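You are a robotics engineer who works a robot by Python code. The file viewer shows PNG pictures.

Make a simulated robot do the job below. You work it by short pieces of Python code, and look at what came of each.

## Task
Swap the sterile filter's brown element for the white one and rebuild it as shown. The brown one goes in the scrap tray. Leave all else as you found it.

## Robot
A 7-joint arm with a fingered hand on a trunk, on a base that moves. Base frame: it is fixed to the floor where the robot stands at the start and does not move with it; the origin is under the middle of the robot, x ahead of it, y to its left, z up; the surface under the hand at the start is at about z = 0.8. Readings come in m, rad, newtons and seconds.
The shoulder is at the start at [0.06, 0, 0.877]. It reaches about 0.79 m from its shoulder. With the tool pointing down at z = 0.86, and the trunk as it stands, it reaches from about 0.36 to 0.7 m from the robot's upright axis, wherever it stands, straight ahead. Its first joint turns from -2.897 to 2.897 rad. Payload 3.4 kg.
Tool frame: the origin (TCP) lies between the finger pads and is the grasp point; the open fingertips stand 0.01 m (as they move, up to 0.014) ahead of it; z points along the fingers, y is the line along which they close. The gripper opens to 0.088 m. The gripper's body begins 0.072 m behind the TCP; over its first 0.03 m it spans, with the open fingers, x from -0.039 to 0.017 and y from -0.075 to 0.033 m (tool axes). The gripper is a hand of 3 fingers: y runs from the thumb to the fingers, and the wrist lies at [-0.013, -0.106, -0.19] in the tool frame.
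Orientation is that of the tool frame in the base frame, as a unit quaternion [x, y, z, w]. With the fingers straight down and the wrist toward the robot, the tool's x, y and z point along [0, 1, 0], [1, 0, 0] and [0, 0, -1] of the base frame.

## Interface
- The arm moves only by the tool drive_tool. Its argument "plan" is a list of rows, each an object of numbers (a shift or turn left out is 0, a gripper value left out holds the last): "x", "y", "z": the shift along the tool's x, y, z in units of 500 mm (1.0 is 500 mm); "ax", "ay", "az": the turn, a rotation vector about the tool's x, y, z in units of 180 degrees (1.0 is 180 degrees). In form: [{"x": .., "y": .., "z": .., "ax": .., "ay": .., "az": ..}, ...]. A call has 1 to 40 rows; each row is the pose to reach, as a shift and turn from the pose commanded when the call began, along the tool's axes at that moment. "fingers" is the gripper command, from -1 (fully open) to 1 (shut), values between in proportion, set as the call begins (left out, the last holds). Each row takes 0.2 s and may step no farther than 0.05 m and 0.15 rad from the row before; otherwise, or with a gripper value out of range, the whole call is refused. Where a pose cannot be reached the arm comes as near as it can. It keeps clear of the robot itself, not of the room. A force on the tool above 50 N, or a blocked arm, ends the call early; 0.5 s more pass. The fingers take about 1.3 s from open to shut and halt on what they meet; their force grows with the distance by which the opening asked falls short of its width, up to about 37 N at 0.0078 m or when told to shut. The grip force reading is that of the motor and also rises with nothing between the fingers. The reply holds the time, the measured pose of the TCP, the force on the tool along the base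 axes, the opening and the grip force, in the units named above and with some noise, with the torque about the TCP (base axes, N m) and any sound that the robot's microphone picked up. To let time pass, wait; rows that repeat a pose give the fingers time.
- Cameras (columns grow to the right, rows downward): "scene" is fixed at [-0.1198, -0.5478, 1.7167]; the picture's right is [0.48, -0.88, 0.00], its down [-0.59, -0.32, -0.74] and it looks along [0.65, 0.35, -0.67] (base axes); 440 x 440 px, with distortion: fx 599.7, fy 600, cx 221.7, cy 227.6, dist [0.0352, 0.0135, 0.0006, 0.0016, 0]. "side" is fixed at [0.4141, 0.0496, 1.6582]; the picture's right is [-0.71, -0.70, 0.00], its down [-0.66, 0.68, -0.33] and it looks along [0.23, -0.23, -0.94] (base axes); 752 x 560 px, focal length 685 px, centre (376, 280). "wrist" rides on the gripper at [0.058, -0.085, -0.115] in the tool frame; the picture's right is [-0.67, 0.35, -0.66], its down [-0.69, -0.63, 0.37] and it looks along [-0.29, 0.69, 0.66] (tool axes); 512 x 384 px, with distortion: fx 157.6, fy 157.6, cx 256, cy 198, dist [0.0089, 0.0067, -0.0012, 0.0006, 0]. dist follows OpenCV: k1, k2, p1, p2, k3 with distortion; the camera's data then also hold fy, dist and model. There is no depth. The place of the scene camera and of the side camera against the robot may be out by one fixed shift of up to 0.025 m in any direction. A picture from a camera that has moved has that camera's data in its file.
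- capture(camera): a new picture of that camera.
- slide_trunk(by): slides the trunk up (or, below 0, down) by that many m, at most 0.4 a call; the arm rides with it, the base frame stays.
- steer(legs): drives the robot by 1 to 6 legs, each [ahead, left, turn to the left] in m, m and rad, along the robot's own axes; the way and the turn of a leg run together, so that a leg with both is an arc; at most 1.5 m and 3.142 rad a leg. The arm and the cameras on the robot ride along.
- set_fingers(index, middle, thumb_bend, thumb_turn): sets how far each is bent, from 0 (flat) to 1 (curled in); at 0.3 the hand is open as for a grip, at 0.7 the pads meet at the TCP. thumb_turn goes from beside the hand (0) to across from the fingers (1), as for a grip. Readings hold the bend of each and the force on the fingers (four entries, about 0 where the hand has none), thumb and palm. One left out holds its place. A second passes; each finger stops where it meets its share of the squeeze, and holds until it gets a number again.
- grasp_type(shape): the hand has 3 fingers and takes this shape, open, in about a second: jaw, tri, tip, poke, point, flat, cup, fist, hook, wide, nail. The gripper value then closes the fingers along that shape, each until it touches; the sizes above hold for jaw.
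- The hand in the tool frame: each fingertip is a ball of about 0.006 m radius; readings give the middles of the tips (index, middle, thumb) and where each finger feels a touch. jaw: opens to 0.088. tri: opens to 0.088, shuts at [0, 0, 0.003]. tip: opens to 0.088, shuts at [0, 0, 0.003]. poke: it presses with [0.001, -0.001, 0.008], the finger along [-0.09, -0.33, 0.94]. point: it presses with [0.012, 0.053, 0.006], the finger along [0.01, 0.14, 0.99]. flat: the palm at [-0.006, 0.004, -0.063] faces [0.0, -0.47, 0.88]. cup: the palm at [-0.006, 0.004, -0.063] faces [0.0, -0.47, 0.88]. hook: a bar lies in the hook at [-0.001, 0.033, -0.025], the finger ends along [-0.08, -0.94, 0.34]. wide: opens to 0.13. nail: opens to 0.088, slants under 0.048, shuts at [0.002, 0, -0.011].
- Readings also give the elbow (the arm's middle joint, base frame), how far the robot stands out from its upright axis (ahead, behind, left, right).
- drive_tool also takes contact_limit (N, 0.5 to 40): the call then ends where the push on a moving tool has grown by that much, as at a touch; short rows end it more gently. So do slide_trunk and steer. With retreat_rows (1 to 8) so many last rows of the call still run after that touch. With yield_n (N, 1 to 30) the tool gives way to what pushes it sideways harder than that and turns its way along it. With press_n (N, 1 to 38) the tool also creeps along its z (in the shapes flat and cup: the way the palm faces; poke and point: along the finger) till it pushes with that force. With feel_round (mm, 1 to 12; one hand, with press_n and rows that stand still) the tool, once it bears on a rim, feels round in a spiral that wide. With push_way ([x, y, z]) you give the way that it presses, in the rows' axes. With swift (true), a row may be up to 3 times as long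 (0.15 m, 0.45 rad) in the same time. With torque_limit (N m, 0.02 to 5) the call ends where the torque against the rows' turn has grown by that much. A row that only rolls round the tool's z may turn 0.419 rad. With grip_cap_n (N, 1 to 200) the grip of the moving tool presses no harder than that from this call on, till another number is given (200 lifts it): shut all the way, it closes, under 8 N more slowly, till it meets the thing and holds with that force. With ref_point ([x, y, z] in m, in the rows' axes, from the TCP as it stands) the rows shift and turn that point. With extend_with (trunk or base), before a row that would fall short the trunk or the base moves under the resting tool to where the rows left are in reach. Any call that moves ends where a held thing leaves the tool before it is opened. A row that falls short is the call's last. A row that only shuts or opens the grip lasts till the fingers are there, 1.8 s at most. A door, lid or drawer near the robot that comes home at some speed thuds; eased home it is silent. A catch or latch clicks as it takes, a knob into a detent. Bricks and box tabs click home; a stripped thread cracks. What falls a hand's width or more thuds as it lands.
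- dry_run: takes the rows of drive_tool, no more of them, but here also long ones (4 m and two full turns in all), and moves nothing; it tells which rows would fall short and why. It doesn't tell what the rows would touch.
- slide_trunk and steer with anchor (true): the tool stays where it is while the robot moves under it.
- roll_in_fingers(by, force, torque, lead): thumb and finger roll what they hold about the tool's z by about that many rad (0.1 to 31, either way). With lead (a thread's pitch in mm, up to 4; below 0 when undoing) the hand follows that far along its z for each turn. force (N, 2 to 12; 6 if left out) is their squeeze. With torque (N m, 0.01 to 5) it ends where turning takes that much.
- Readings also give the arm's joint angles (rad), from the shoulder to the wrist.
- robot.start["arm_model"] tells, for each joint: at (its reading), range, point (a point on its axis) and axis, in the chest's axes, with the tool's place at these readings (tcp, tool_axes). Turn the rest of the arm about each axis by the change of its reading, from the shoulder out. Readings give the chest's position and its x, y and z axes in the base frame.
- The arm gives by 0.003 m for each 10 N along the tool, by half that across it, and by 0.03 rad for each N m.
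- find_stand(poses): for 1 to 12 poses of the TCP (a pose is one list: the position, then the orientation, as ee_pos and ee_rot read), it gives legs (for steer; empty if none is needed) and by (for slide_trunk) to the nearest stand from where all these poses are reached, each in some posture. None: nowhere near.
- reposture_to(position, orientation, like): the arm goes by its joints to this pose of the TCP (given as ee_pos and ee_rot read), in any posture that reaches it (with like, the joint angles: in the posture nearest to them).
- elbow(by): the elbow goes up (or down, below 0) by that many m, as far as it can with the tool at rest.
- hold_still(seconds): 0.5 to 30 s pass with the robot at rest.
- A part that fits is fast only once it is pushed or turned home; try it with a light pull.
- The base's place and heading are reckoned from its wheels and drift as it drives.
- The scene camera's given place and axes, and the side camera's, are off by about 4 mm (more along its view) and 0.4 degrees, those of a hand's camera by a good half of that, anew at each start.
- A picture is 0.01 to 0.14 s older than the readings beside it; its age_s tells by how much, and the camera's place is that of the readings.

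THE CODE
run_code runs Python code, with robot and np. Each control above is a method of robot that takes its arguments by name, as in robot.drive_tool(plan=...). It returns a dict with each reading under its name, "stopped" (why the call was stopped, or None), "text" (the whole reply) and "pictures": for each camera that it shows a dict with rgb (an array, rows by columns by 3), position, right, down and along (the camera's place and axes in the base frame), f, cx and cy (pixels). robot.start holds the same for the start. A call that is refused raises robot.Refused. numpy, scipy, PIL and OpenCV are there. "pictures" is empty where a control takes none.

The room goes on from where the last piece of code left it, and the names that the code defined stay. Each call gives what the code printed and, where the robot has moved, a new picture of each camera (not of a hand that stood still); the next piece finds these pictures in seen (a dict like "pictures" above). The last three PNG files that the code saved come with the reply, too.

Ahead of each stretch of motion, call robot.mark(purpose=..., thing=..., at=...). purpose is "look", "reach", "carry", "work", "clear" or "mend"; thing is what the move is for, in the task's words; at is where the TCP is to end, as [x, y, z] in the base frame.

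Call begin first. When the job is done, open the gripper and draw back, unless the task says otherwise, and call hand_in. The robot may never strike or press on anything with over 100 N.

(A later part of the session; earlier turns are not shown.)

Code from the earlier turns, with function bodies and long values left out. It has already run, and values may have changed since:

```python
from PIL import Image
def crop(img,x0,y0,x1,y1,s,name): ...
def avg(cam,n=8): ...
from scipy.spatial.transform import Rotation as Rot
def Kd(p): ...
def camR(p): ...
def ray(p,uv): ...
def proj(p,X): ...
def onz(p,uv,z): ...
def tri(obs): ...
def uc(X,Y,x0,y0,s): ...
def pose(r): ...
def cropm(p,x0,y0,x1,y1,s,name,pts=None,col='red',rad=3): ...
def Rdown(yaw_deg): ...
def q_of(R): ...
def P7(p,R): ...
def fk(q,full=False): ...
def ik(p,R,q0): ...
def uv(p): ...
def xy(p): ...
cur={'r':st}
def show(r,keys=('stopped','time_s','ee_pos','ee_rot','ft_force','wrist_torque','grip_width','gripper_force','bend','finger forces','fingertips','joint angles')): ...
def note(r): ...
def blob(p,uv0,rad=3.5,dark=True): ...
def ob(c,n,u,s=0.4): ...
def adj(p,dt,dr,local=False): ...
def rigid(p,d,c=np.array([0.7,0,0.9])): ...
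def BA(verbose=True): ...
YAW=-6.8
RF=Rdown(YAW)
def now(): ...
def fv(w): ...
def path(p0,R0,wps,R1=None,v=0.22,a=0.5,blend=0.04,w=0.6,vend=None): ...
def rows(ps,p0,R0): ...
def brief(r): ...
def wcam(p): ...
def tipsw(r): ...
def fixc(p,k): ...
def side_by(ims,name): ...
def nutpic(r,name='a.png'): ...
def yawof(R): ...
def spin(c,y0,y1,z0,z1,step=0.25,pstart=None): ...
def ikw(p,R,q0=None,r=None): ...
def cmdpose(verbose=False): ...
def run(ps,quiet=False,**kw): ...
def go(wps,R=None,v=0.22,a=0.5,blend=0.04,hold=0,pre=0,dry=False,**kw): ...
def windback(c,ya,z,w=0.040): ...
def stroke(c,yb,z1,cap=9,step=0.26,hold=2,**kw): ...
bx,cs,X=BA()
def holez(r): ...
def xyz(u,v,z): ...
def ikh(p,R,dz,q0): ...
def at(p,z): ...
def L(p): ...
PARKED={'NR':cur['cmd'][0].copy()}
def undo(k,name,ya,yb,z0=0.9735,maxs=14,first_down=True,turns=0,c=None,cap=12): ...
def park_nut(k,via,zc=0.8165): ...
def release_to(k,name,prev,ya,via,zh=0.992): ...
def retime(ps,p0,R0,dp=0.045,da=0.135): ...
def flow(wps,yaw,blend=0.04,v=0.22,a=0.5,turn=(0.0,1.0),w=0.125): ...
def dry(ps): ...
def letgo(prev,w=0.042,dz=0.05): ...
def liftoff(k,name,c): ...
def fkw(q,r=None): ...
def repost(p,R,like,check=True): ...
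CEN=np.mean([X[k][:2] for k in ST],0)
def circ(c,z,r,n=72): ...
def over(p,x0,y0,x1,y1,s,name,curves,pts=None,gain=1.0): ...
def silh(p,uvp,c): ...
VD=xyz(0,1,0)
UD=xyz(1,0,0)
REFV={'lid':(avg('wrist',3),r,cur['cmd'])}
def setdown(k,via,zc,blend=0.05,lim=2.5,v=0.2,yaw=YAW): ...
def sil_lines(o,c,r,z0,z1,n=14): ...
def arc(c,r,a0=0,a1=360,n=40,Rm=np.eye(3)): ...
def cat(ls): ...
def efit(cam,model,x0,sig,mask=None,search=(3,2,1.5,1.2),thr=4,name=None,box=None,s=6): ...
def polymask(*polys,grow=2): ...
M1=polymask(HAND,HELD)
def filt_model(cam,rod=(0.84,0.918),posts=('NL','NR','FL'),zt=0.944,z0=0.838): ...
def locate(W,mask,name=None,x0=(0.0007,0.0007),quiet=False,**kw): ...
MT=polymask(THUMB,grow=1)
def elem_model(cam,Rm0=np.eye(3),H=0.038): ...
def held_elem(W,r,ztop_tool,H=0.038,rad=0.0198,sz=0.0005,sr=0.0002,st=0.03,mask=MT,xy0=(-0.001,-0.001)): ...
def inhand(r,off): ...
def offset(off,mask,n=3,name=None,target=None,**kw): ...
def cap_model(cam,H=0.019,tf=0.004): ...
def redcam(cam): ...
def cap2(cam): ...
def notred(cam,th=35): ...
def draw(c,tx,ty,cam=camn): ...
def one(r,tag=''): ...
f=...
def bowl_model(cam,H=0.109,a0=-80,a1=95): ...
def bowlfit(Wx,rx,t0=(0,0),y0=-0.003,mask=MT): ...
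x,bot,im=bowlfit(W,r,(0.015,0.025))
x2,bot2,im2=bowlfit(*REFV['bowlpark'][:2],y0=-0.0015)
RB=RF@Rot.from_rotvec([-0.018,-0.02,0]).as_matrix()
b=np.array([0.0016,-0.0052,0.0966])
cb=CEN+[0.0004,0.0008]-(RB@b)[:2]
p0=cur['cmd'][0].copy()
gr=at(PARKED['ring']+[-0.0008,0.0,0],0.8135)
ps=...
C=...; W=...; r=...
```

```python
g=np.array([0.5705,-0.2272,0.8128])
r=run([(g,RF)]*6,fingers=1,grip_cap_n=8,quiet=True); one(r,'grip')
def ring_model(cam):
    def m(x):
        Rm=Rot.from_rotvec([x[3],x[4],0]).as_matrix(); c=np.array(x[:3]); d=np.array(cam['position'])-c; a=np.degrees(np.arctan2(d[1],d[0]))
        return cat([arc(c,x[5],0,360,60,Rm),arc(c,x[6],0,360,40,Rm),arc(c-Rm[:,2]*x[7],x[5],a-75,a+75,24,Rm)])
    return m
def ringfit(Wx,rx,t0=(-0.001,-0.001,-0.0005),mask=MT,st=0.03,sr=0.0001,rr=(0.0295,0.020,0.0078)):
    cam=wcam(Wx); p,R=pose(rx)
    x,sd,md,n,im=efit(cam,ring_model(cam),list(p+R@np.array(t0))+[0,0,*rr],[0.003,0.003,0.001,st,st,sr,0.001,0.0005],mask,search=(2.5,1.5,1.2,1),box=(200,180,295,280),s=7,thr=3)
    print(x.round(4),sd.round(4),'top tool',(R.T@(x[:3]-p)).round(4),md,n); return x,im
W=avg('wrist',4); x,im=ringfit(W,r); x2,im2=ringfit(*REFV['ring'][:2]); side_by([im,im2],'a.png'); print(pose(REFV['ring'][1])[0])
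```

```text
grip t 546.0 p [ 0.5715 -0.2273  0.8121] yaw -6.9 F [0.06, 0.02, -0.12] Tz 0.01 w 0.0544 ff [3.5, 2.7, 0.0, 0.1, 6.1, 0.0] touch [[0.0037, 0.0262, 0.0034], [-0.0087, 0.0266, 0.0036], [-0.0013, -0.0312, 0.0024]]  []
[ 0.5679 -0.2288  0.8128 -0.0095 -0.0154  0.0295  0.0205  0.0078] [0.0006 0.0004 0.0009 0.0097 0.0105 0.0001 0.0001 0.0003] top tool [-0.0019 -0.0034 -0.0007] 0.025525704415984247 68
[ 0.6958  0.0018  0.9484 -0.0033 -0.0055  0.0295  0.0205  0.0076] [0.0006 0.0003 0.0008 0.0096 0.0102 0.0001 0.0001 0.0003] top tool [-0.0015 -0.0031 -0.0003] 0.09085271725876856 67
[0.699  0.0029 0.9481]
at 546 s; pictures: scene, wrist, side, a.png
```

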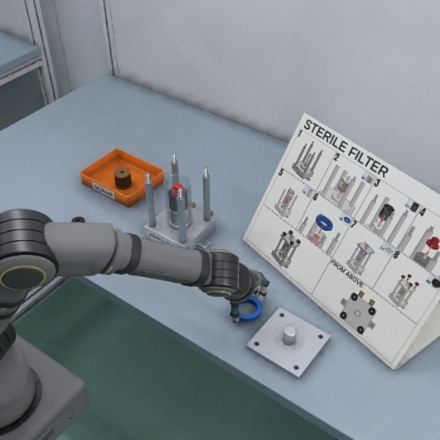

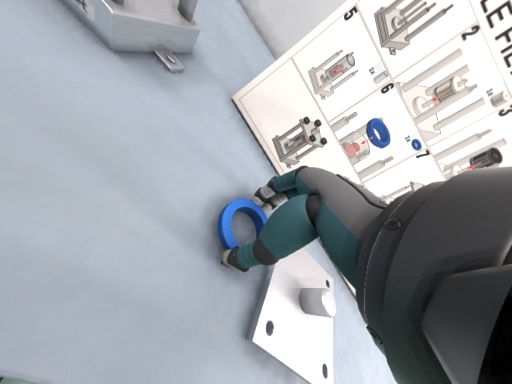

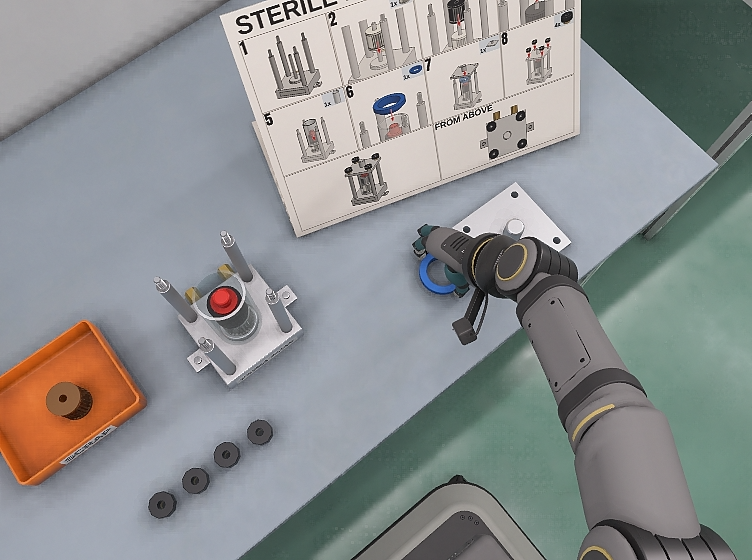

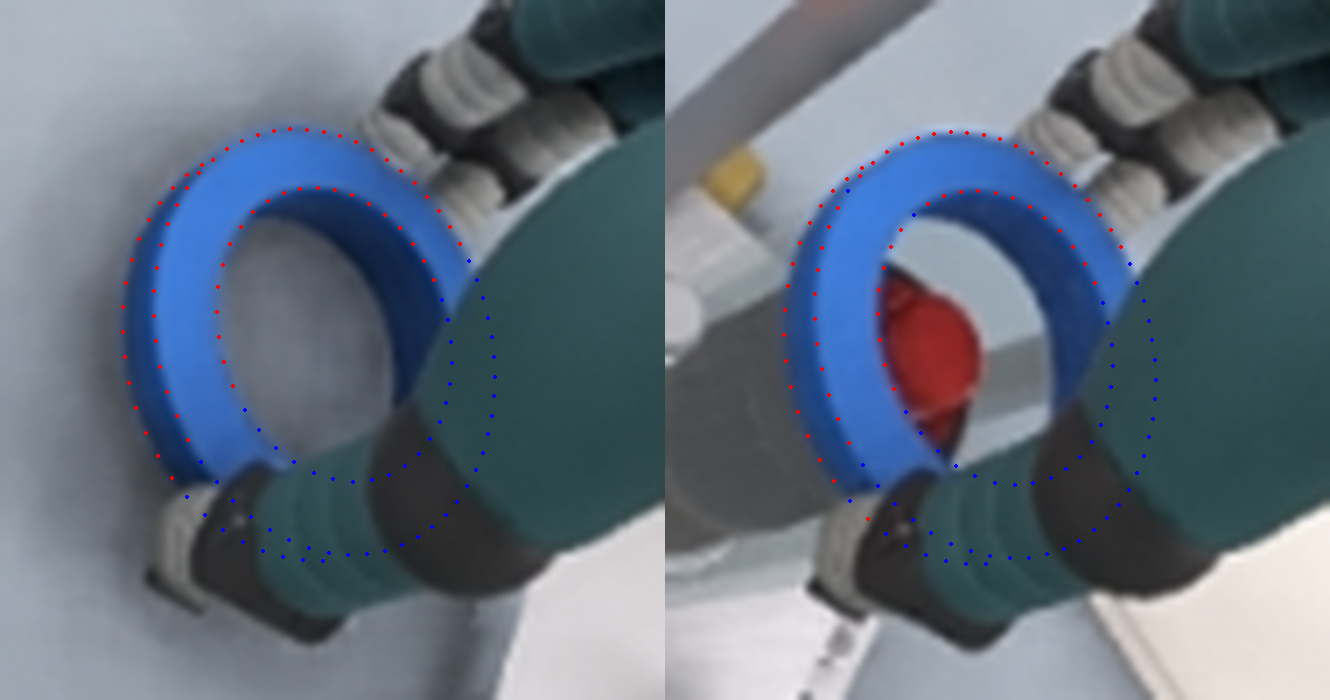

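```python
robot.mark(purpose='carry',thing='blue ring',at=[0.701,0.003,0.948])
tgt=np.array([0.701,0.003,0.9575])
ps=flow([at(g,0.90),at(xyz(0.62,-0.08,1),1.012),at(tgt,1.012),tgt],YAW,blend=[0.045,0.05,0.025],v=0.22,a=0.45)
for p,R in ps: print(p.round(4),end=' ')
if dry(ps):
    r=run(ps,quiet=True); one(r,'carry'); print(r['joint angles'])
    W=avg('wrist',6); x,im=ringfit(W,r,t0=(-0.0018,-0.003,-0.0006)); im.save('a.png')
    f=locate(W,M1,'b.png',rod=None); print('err mm',((CEN+f[:2]-x[:2])*1000).round(2))
```

```text
[ 0.5705 -0.2272  0.8212] [ 0.5705 -0.2272  0.8463] [ 0.572  -0.2242  0.8862] [ 0.5788 -0.2101  0.9254] [ 0.5894 -0.1883  0.9603] [ 0.6019 -0.1637  0.9923] [ 0.6206 -0.1304  1.01  ] [ 0.6424 -0.0941  1.012 ] [ 0.6643 -0.0578  1.012 ] [ 0.6863 -0.0214  1.012 ] [0.7009 0.0028 0.991 ] [0.701  0.003  0.9659] [0.701  0.003  0.9575] 13 rows: every row is in reach
carry t 549.1 p [0.7    0.0022 0.9592] yaw -6.9 F [-0.3, 0.0, 0.3] Tz 0.01 w 0.0535 ff [4.1, 3.2, 0.0, 0.0, 7.1, 0.1] touch [[0.0039, 0.0274, 0.0036], [-0.0084, 0.0262, 0.0032], [-0.0001, -0.0319, 0.0025]]  []
[0.667, 0.218, 0.686, 1.593, -0.176, 0.738, 0.056]
[ 0.6978  0.0006  0.96    0.0123 -0.0206  0.0295  0.0204  0.0078] [0.0007 0.0004 0.0009 0.0109 0.0107 0.0001 0.0001 0.0003] top tool [-0.0019 -0.002  -0.0008] 0.106387463066741 63
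filter shift [ 1.48 -0.33] yaw 0.0042 rp 0.0073 +- [0.1  0.08] res 0.07 n 121
err mm [1.57 0.32]
at 549 s; pictures: scene, wrist, side, a.png, b.png
```

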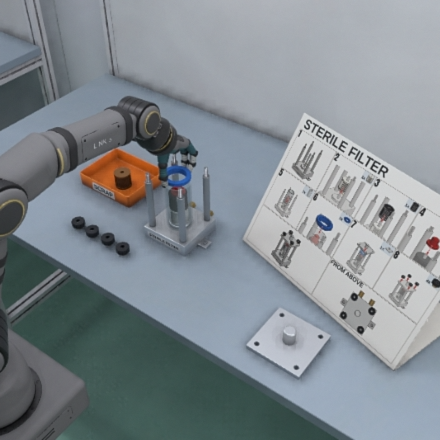

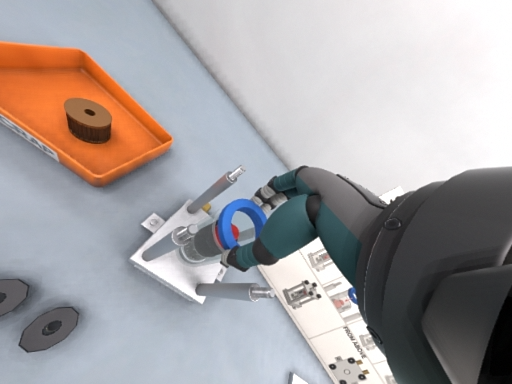

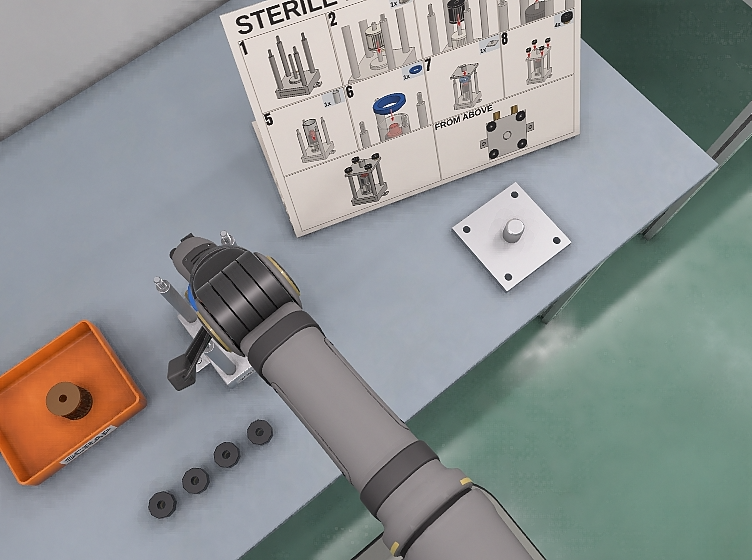

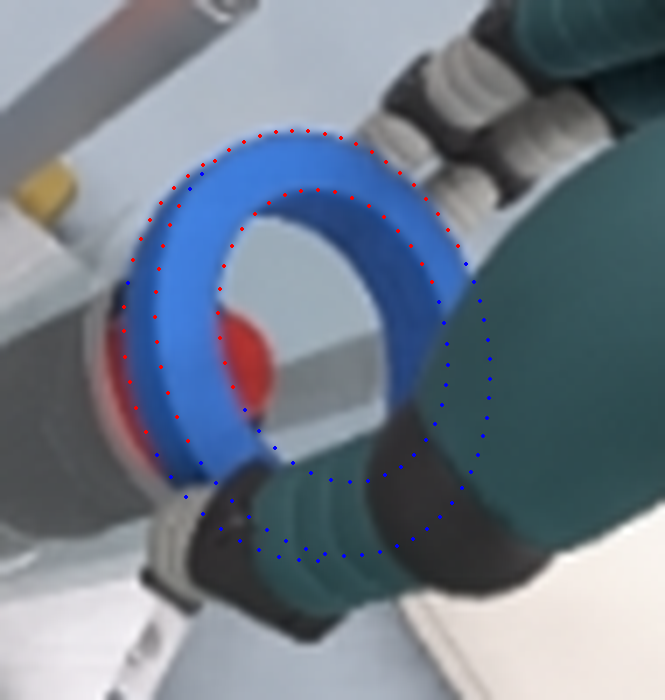

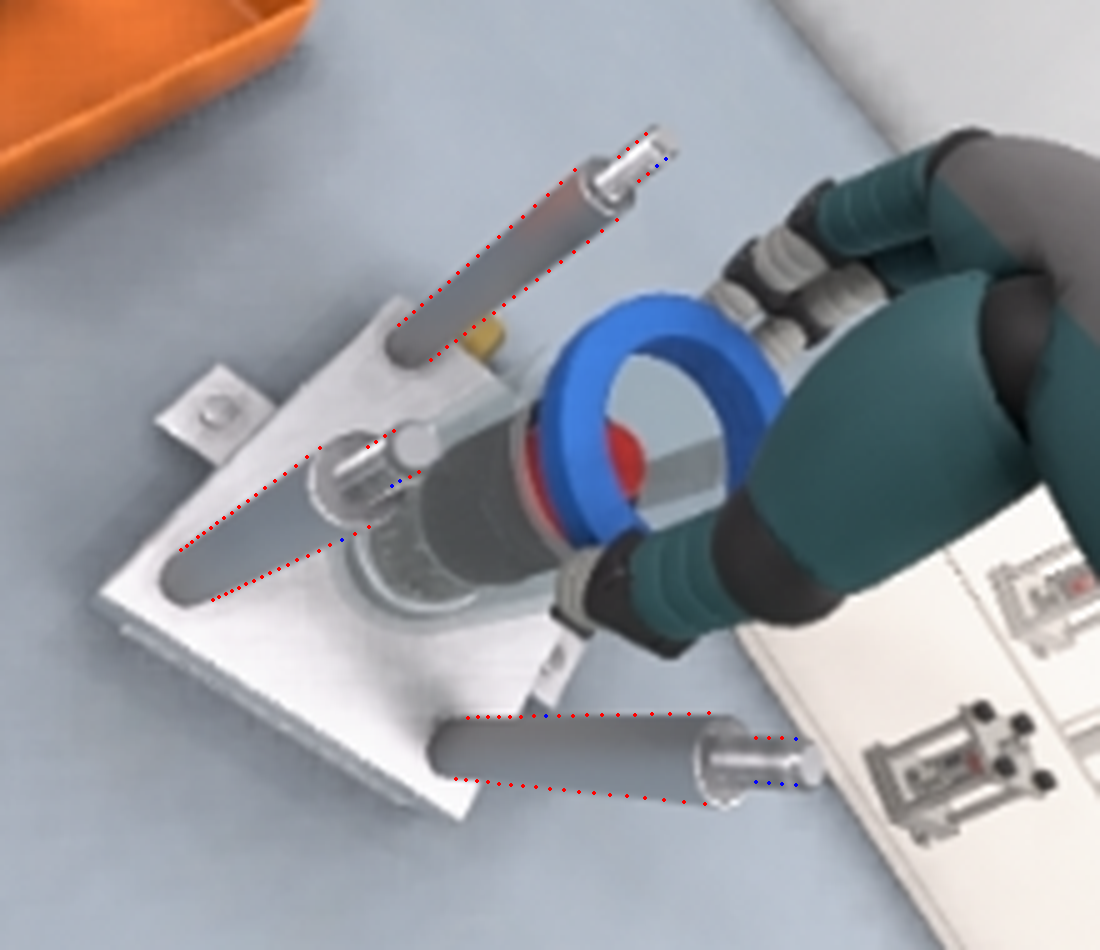

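```python
c=np.array([0.7012,0.0029])
r=go([at(c,0.942)],R=RF,v=0.015,contact_limit=3,quiet=True); one(r,'seat'); print(cur['cmd'][0])
W=avg('wrist',6); x,im=ringfit(W,r,t0=(-0.0018,-0.003,-0.0006))
side_by([cropm(W,180,180,295,280,7,None),cropm(REFV['ring'][0],180,180,295,280,7,None)],'a.png')
f=locate(W,M1,None,rod=None); print('err mm',((CEN+f[:2]-x[:2])*1000).round(2))
```

```text
seat t 551.0 p [0.7019 0.0026 0.9463] yaw -6.8 F [-0.7, 0.5, 1.5] Tz -0.01 w 0.0535 ff [4.2, 3.6, 0.1, 0.0, 7.3, 0.0] touch [[0.0041, 0.027, 0.0036], [-0.0077, 0.0262, 0.0025], [0.0, -0.0324, 0.0038]] stopped in row 6: the force on the tool changed by as much as was aske []
[0.7005 0.0026 0.9458]
[ 0.6983  0.0004  0.948  -0.0043 -0.0087  0.0295  0.0205  0.0077] [0.001  0.0005 0.0014 0.0093 0.0137 0.0001 0.0001 0.0003] top tool [-0.0026 -0.0033 -0.0017] 0.026866532226764703 66
filter shift [ 0.53 -0.6 ] yaw 0.0039 rp 0.0073 +- [0.06 0.06] res 0.07 n 122
err mm [0.12 0.22]
at 551 s; pictures: scene, wrist, side, a.png
```

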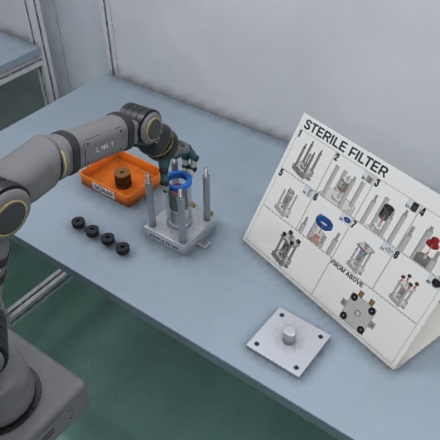

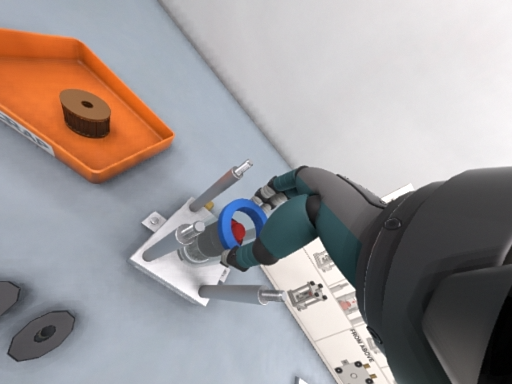

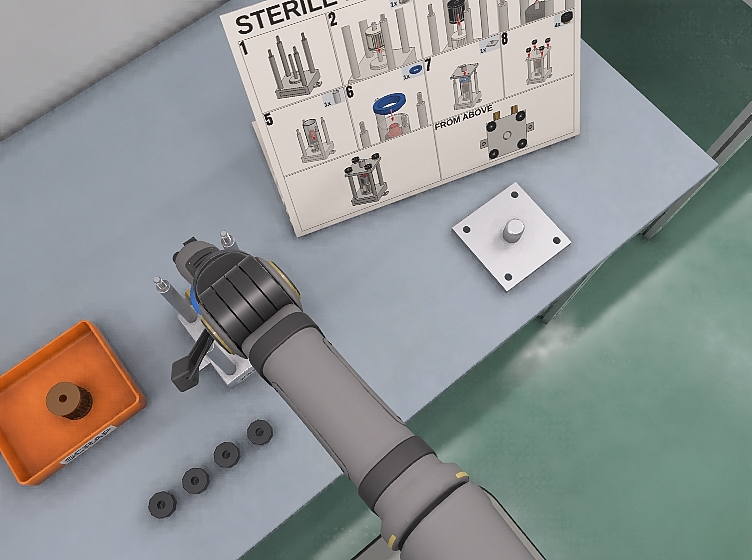

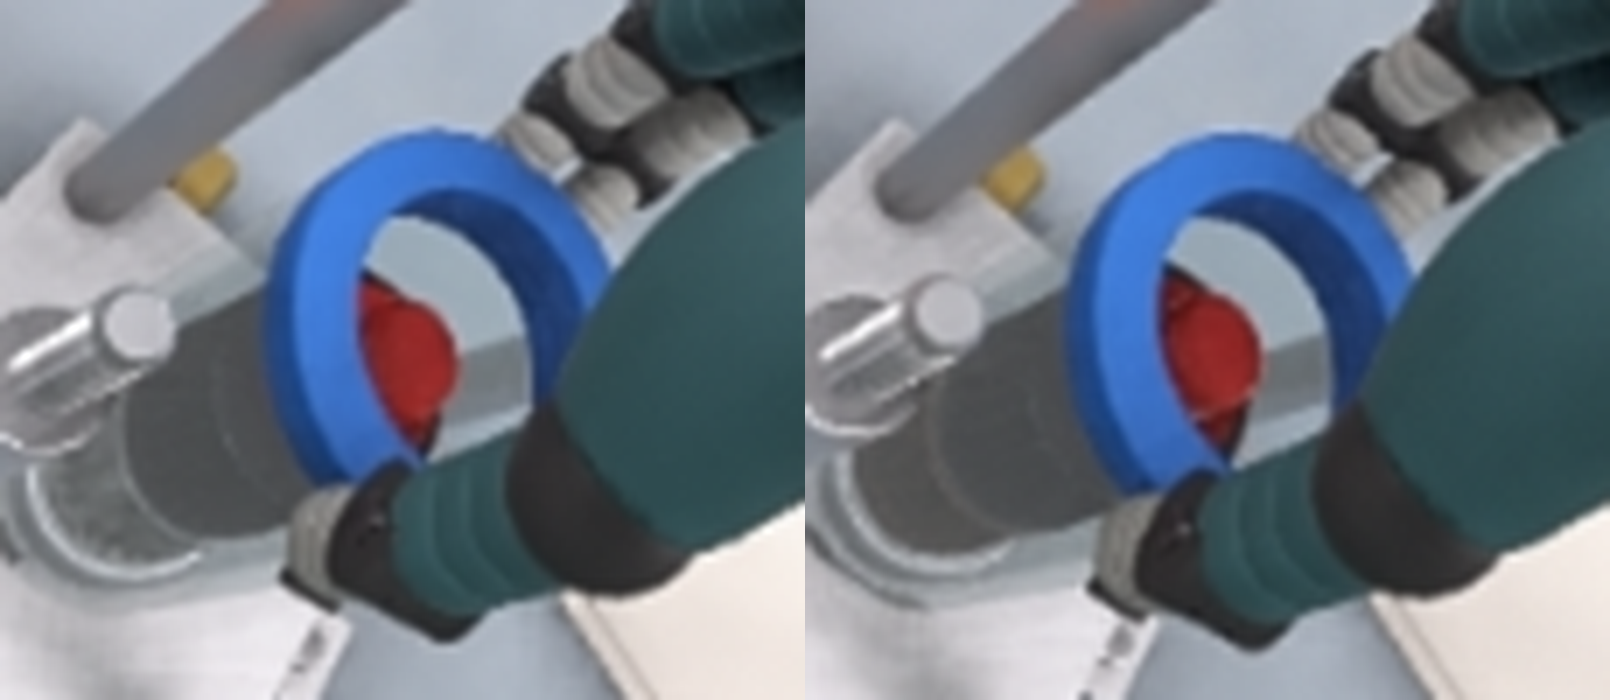

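```python
p0=cur['cmd'][0].copy()
robot.mark(purpose='clear',thing='blue ring',at=L(at(p0,1.0)))
r=run([(at(p0,0.9462),RF)]*2,fingers=fv(0.073),quiet=True); one(r,'open')
gl=at(PARKED['lid']+[-0.0005,0.0,0],0.827)
ps=flow([at(p0,1.008),at(xyz(0.60,-0.12,1),1.008),at(gl,0.90),gl],YAW,blend=[0.025,0.06,0.045],v=0.22,a=0.45)
for p,R in ps: print(p.round(4),end=' ')
if dry(ps) and r['grip_width']>0.068:
    robot.mark(purpose='reach',thing='lid',at=L(gl))
    r=run(ps,quiet=True); one(r,'reach'); print(r['joint angles'])
    W=avg('wrist',4); W0,r0,c0=REFV['lidpark']; print(pose(r0)[0],r0['touch'],r0['grip_width'])
    side_by([cropm(W,160,150,320,320,5,None),cropm(W0,160,150,320,320,5,None)],'a.png')
    S=avg('side',8); C=avg('scene',8)
    side_by([over(fixc(S,'S'),150,220,300,390,5,None,[circ(CEN,0.9472,0.0295)]),over(fixc(C,'C'),140,150,225,260,8,None,[circ(CEN,0.9472,0.0295)])],'b.png')
```

```text
open t 552.1 p [0.7001 0.0013 0.9471] yaw -6.9 F [0.3, 0.0, 0.4] Tz -0.03 w 0.0734 ff [0.0, 0.1, 0.1, 0.0, 0.0, 0.1] touch None  []
[0.7005 0.0026 0.9544] [0.7005 0.0026 0.9789] [ 0.6902 -0.0142  1.0077] [ 0.6683 -0.05    1.008 ] [ 0.6463 -0.0857  1.008 ] [ 0.6244 -0.1215  1.008 ] [ 0.6027 -0.1573  1.007 ] [ 0.5839 -0.1936  0.9978] [ 0.5697 -0.2281  0.9789] [ 0.5594 -0.2602  0.9539] [ 0.5494 -0.292   0.9286] [ 0.541  -0.3184  0.8975] [ 0.5381 -0.3278  0.8597] [ 0.538  -0.3279  0.8352] [ 0.538  -0.3279  0.827 ] 15 rows: every row is in reach
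reach t 555.8 p [ 0.536  -0.329   0.8272] yaw -6.9 F [-0.4, 0.1, 0.1] Tz 0.03 w 0.0738 ff [0.0, 0.0, 0.0, 0.1, 0.1, 0.0] touch None  []
[1.281, 0.602, 0.449, 1.484, 0.393, 0.745, -1.192]
[ 0.5387 -0.3292  0.827 ] [[0.0031, 0.0109, 0.0038], [-0.0082, 0.0102, 0.0036], [0.0007, -0.0123, 0.0019]] 0.0141
at 556 s; pictures: scene, wrist, side, a.png, b.png
```

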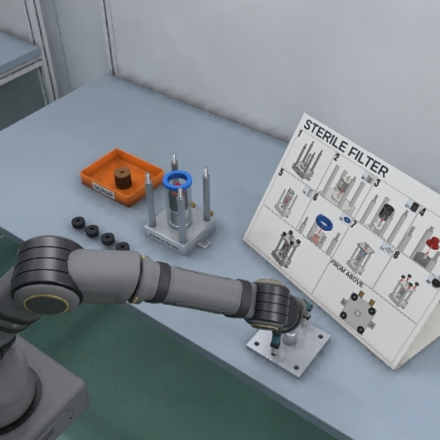

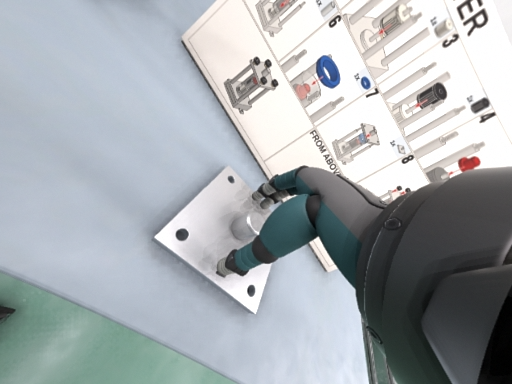

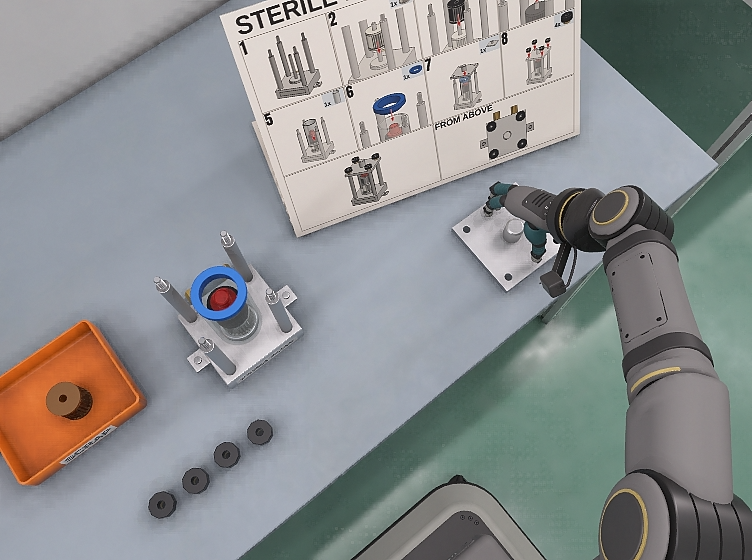

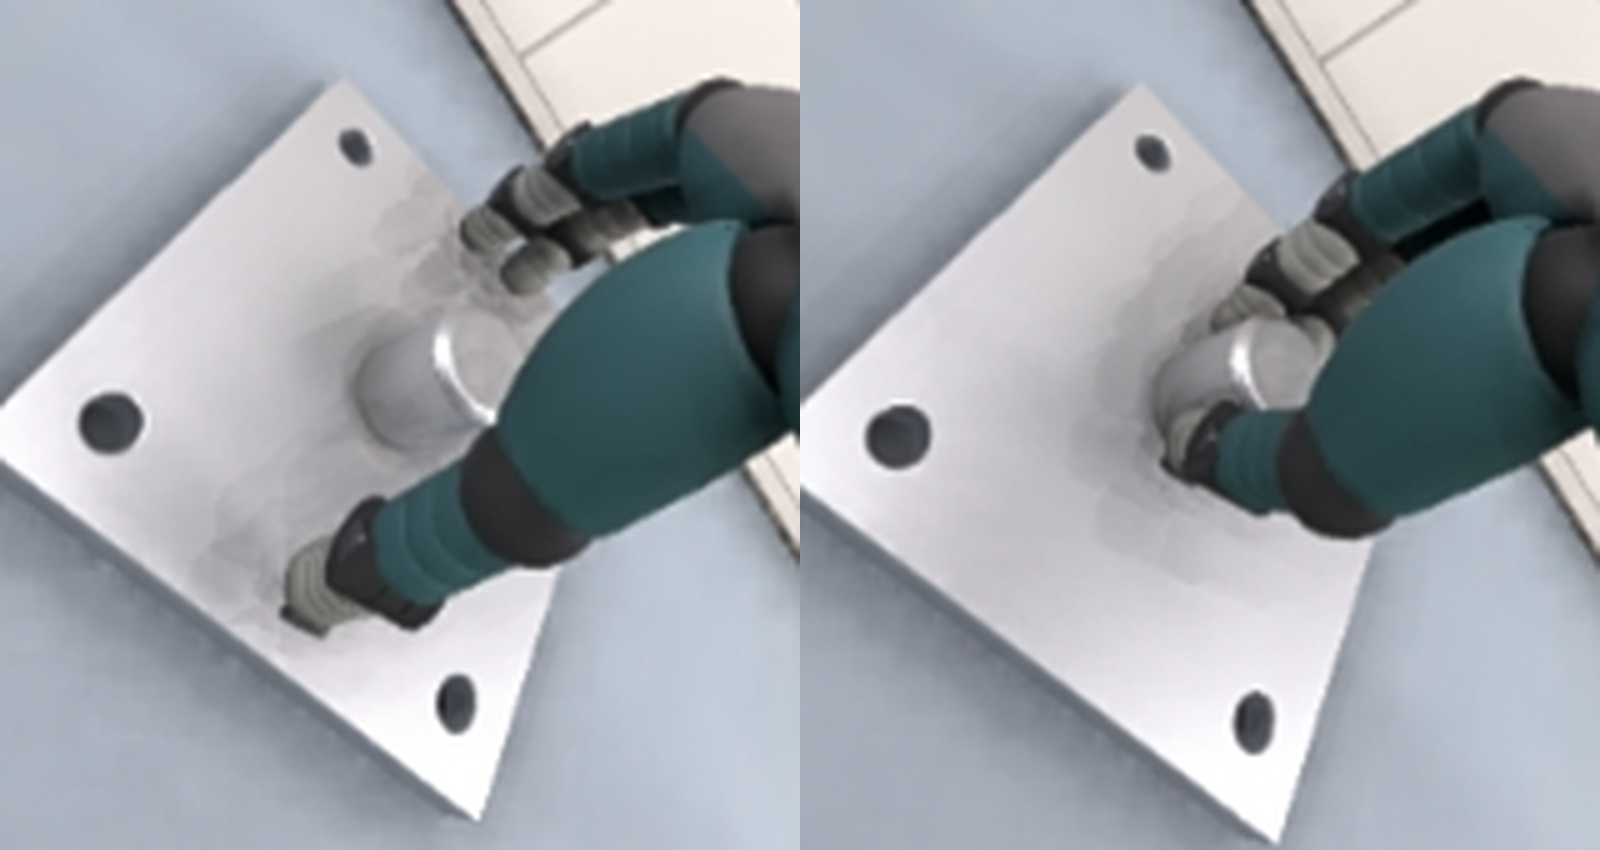

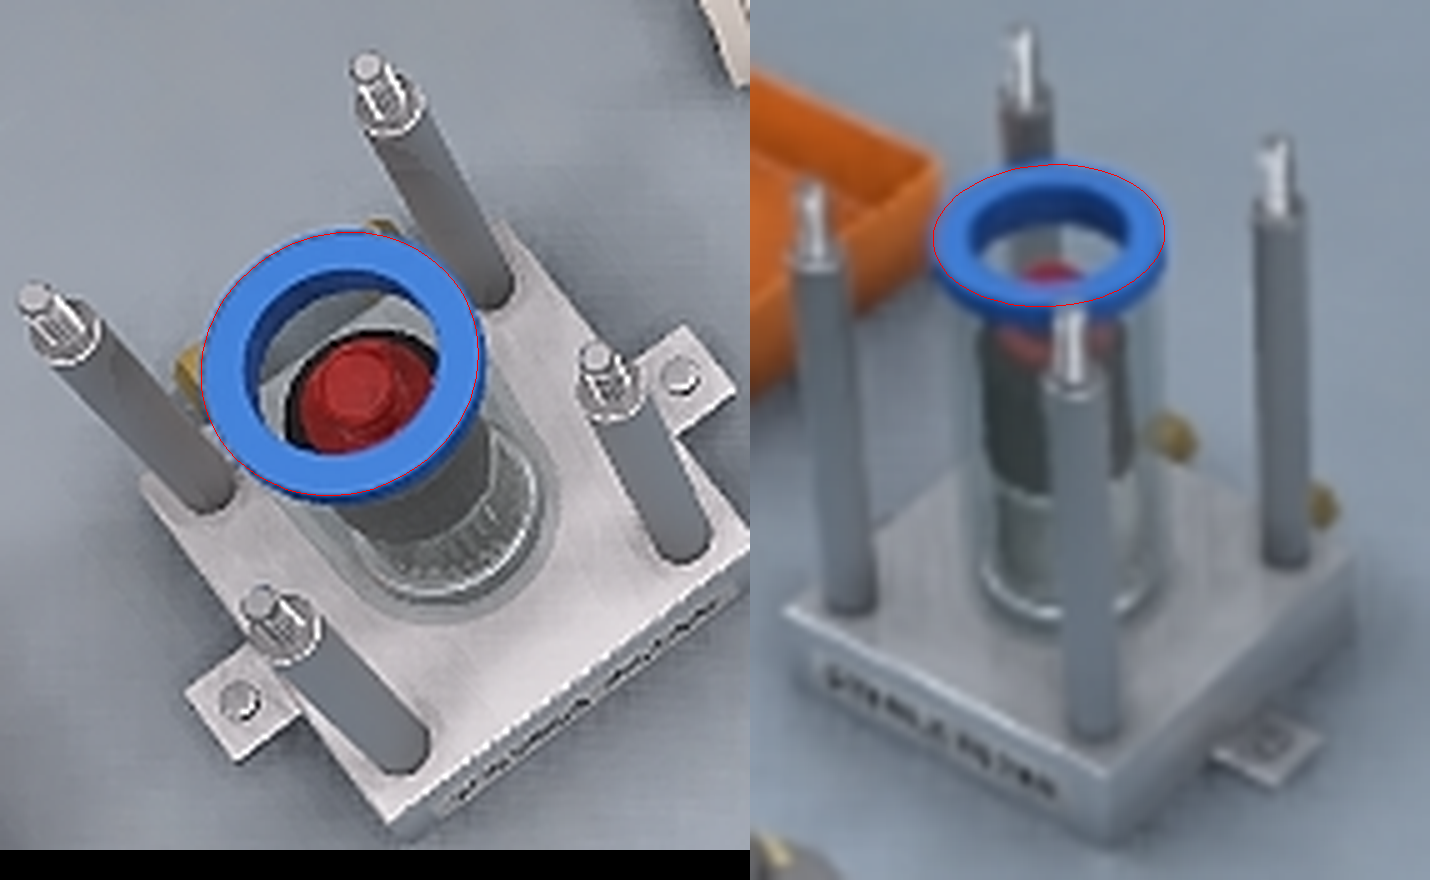

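```python
HP={k:X[k][:2]-CEN for k in X}; print(HP)
def lid_model(cam,keys=('NL','FL','NR'),hw=0.0545):
    def m(x):
        Rm=Rot.from_rotvec([x[3],x[4],0]).as_matrix()@Rot.from_rotvec([0,0,x[5]]).as_matrix(); c=np.array(x[:3])
        ls=[arc(c+Rm@np.r_[HP[k],0],x[6],0,360,20,Rm) for k in keys]
        U=Rm@np.r_[UD[:2],0]; V=Rm@np.r_[VD[:2],0]; t=np.linspace(-0.048,0.048,16)[:,None]
        ls+=[(c-U*x[7]+t*V,np.tile(V,(16,1))),(c+V*x[7]+t*U,np.tile(U,(16,1))),(c+U*x[7]+(t*0.25+0.036)*V,np.tile(V,(16,1))),(c-V*x[7]+(t*0.3-0.033)*U,np.tile(U,(16,1)))]
        return cat(ls)
    return m
def lidfit(Wx,rx,t0=(-0.001,-0.001,0.0175),st=0.02,hw=0.0545,shw=0.001,z=None,search=(4,3,2,1.2,1),yaw0=0,rh=0.0045):
    cam=wcam(Wx); p,R=pose(rx); c=p+R@np.array(t0)
    if z is not None: c[2]=z
    x,sd,md,n,im=efit(cam,lid_model(cam),list(c)+[0,0,yaw0,rh,hw],[0.003,0.003,0.002,st,st,0.03,0.0005,shw],MT,search=search,box=(145,150,305,330),s=4.5,thr=3)
    print(x.round(4),sd.round(4),'centre tool',(R.T@(x[:3]-p)).round(4),'yaw in tool %.4f'%(x[5]-np.radians(yawof(R)-YAW)),md,n); return x,im
x,im=lidfit(W,r,t0=(-0.0005,0.001,0.0175)); x2,im2=lidfit(W0,r0); side_by([im,im2],'a.png')
```

```text
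{'FL': array([0.0465, 0.0364]), 'FR': array([ 0.0364, -0.0465]), 'K': array([ 0.0003, -0.0002]), 'NL': array([-0.0363,  0.0465]), 'NR': array([-0.0466, -0.0364]), 'bNL': array([-0.0482,  0.0609]), 'bNR': array([-0.061 , -0.0487]), 'lidNL': array([-0.0479,  0.0617]), 'lidNR': array([-0.0611, -0.0486]), 'shL': array([ 0.0392, -0.1328]), 'shR': array([-0.1282, -0.5149]), 'shTL': array([ 0.1772, -0.1925]), 'tabR': array([-0.0212, -0.0756]), 'white': array([0.389 , 0.1203])}
[ 0.5376 -0.331   0.8087  0.006   0.0021 -0.0201  0.0048  0.0555] [0.0001 0.0001 0.0002 0.0041 0.0027 0.0014 0.     0.0001] centre tool [-0.0018  0.0018  0.0185] yaw in tool -0.0184 0.11222866317815858 124
[ 0.537  -0.3318  0.8101  0.0018  0.0033 -0.024   0.0048  0.0554] [0.0001 0.0001 0.0002 0.0043 0.0026 0.0014 0.     0.0001] centre tool [-0.0028 -0.0014  0.0169] yaw in tool -0.0239 0.11189540332412912 124
at 556 s; pictures: a.png
```

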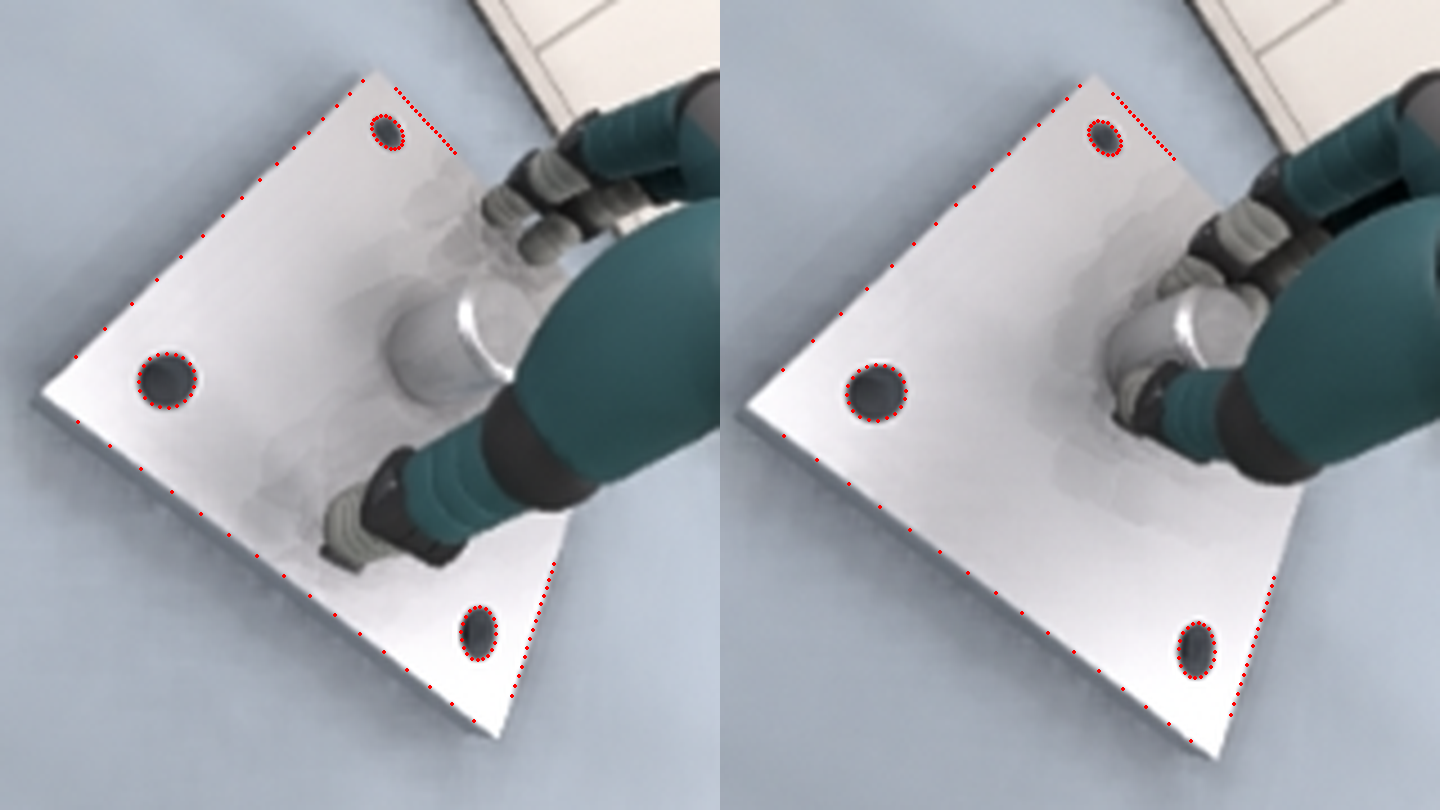

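```python
g=np.array([0.5383,-0.3294,0.8262])
r=run([(g,RF)]*9,fingers=1,grip_cap_n=20,quiet=True); one(r,'grip')
W=avg('wrist',3); x,im=lidfit(W,r,t0=(-0.0018,-0.0007,0.0175),hw=0.0555,yaw0=-0.02,rh=0.0048); im.save('a.png')
```

```text
grip t 559.1 p [ 0.5377 -0.3297  0.827 ] yaw -6.8 F [0.09, -0.09, 0.05] Tz -0.02 w 0.0168 ff [7.8, 5.2, 0.0, 0.0, 12.0, 0.1] touch [[0.0026, 0.0135, 0.0034], [-0.0077, 0.0118, 0.0031], [-0.0001, -0.0098, 0.0023]]  []
[ 0.5391 -0.3315  0.8106  0.0027  0.001  -0.0292  0.0048  0.0555] [0.0001 0.0001 0.0002 0.0042 0.0025 0.0015 0.     0.0001] centre tool [-0.0016  0.0016  0.0164] yaw in tool -0.0290 0.10820770674123527 124
at 559 s; pictures: scene, wrist, side, a.png
```

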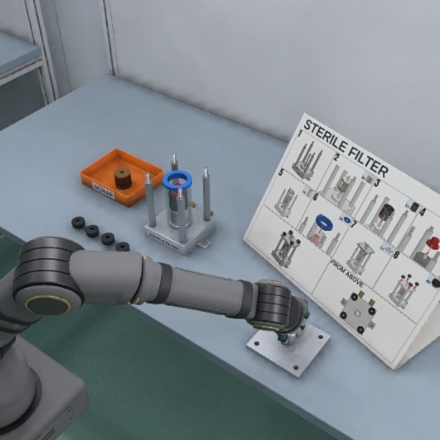

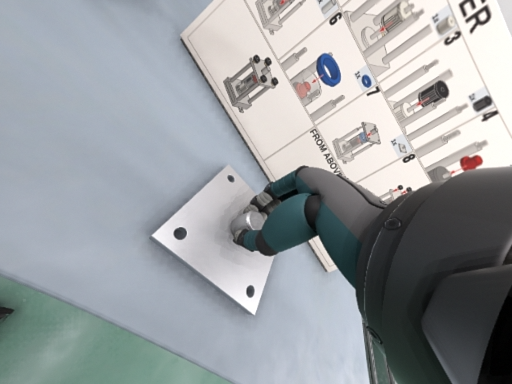

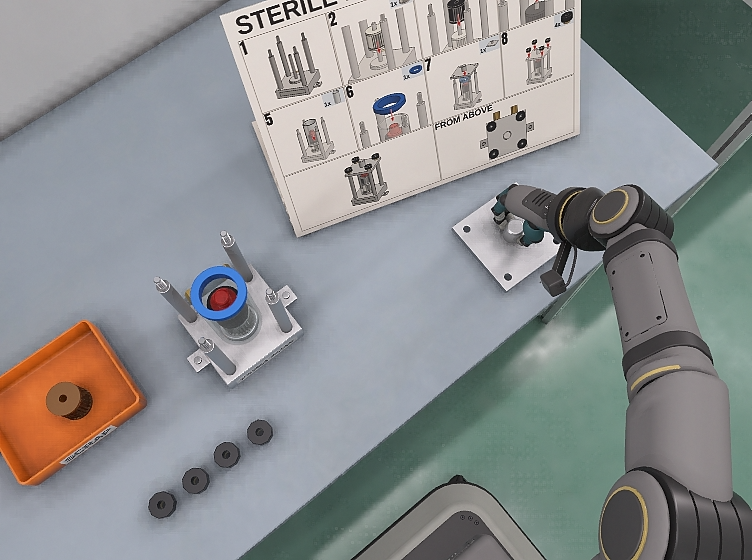

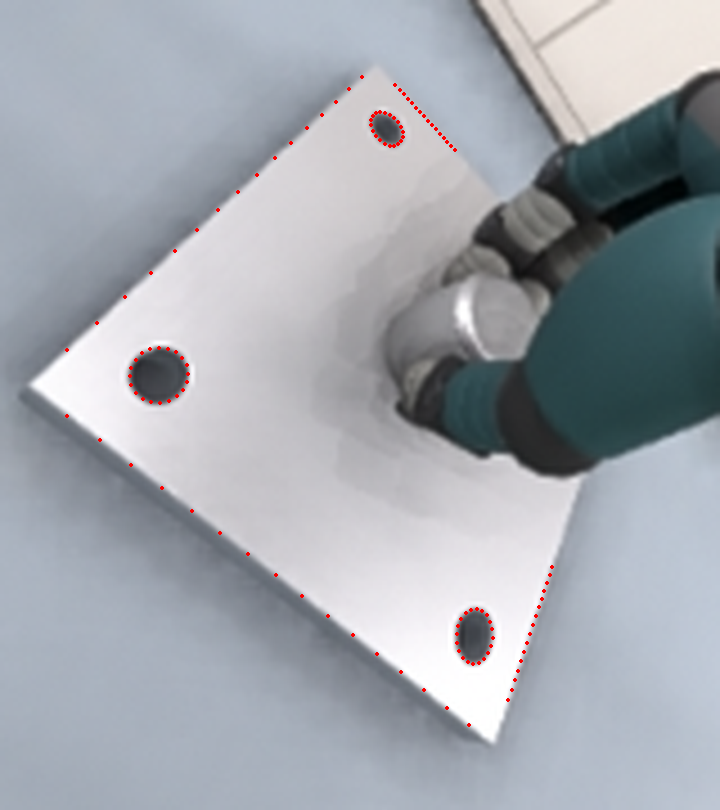

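```python
robot.mark(purpose='carry',thing='lid',at=[0.6975,0.0035,0.974])
tgt=np.array([0.6974,0.0032,1.0025]); YL=-5.0
ps=flow([at(g,0.91),at(xyz(0.60,-0.12,1),1.028),at(tgt,1.028),tgt],YL,blend=[0.05,0.06,0.02],v=0.19,a=0.35,turn=(0.2,0.7))
for p,R in ps: print(p.round(4),end=' ')
if dry(ps):
    r=run(ps,quiet=True); one(r,'carry'); print(r['joint angles'])
    W=avg('wrist',6); x,im=lidfit(W,r,t0=(-0.0016,0.0012,0.0168),hw=0.0555,yaw0=0.003,rh=0.0048,st=0.04); im.save('a.png')
    Image.fromarray(W['rgb']).resize((1024,768),Image.LANCZOS).save('b.png')
    C=avg('scene',10); cropm(C,130,125,230,225,9,'c.png')
```

```text
[ 0.5383 -0.3294  0.8332] [ 0.5383 -0.3294  0.8541] [ 0.5393 -0.3261  0.8881] [ 0.5441 -0.3106  0.9221] [ 0.5522 -0.2847  0.9485] [ 0.5609 -0.2567  0.9725] [ 0.5698 -0.2285  0.9964] [ 0.5817 -0.198   1.0152] [ 0.5977 -0.1654  1.0257] [ 0.6165 -0.1326  1.028 ] [ 0.6359 -0.1     1.028 ] [ 0.6553 -0.0674  1.028 ] [ 0.6747 -0.0348  1.028 ] [ 0.6922 -0.0055  1.0263] [0.6974 0.0032 1.0095] [0.6974 0.0032 1.0025] 16 rows: every row is in reach
carry t 563.5 p [0.6984 0.0042 1.0024] yaw -5.3 F [-0.2, -0.2, -2.2] Tz -0.03 w 0.0164 ff [10.4, 7.3, 0.1, 0.0, 16.7, 0.0] touch [[0.004, 0.0122, 0.0026], [-0.0078, 0.0113, 0.0026], [0.0002, -0.0093, 0.0013]]  []
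[0.611, 0.195, 0.62, 1.47, -0.094, 0.864, -0.026]
[ 0.6993  0.0027  0.9861  0.0051  0.0078 -0.0088  0.0048  0.0554] [0.0001 0.0001 0.0002 0.0046 0.0028 0.0015 0.0001 0.0001] centre tool [-0.0014  0.0009  0.0163] yaw in tool -0.0355 0.11232570616445 120
at 563 s; pictures: scene, wrist, side, a.png, b.png, c.png
```

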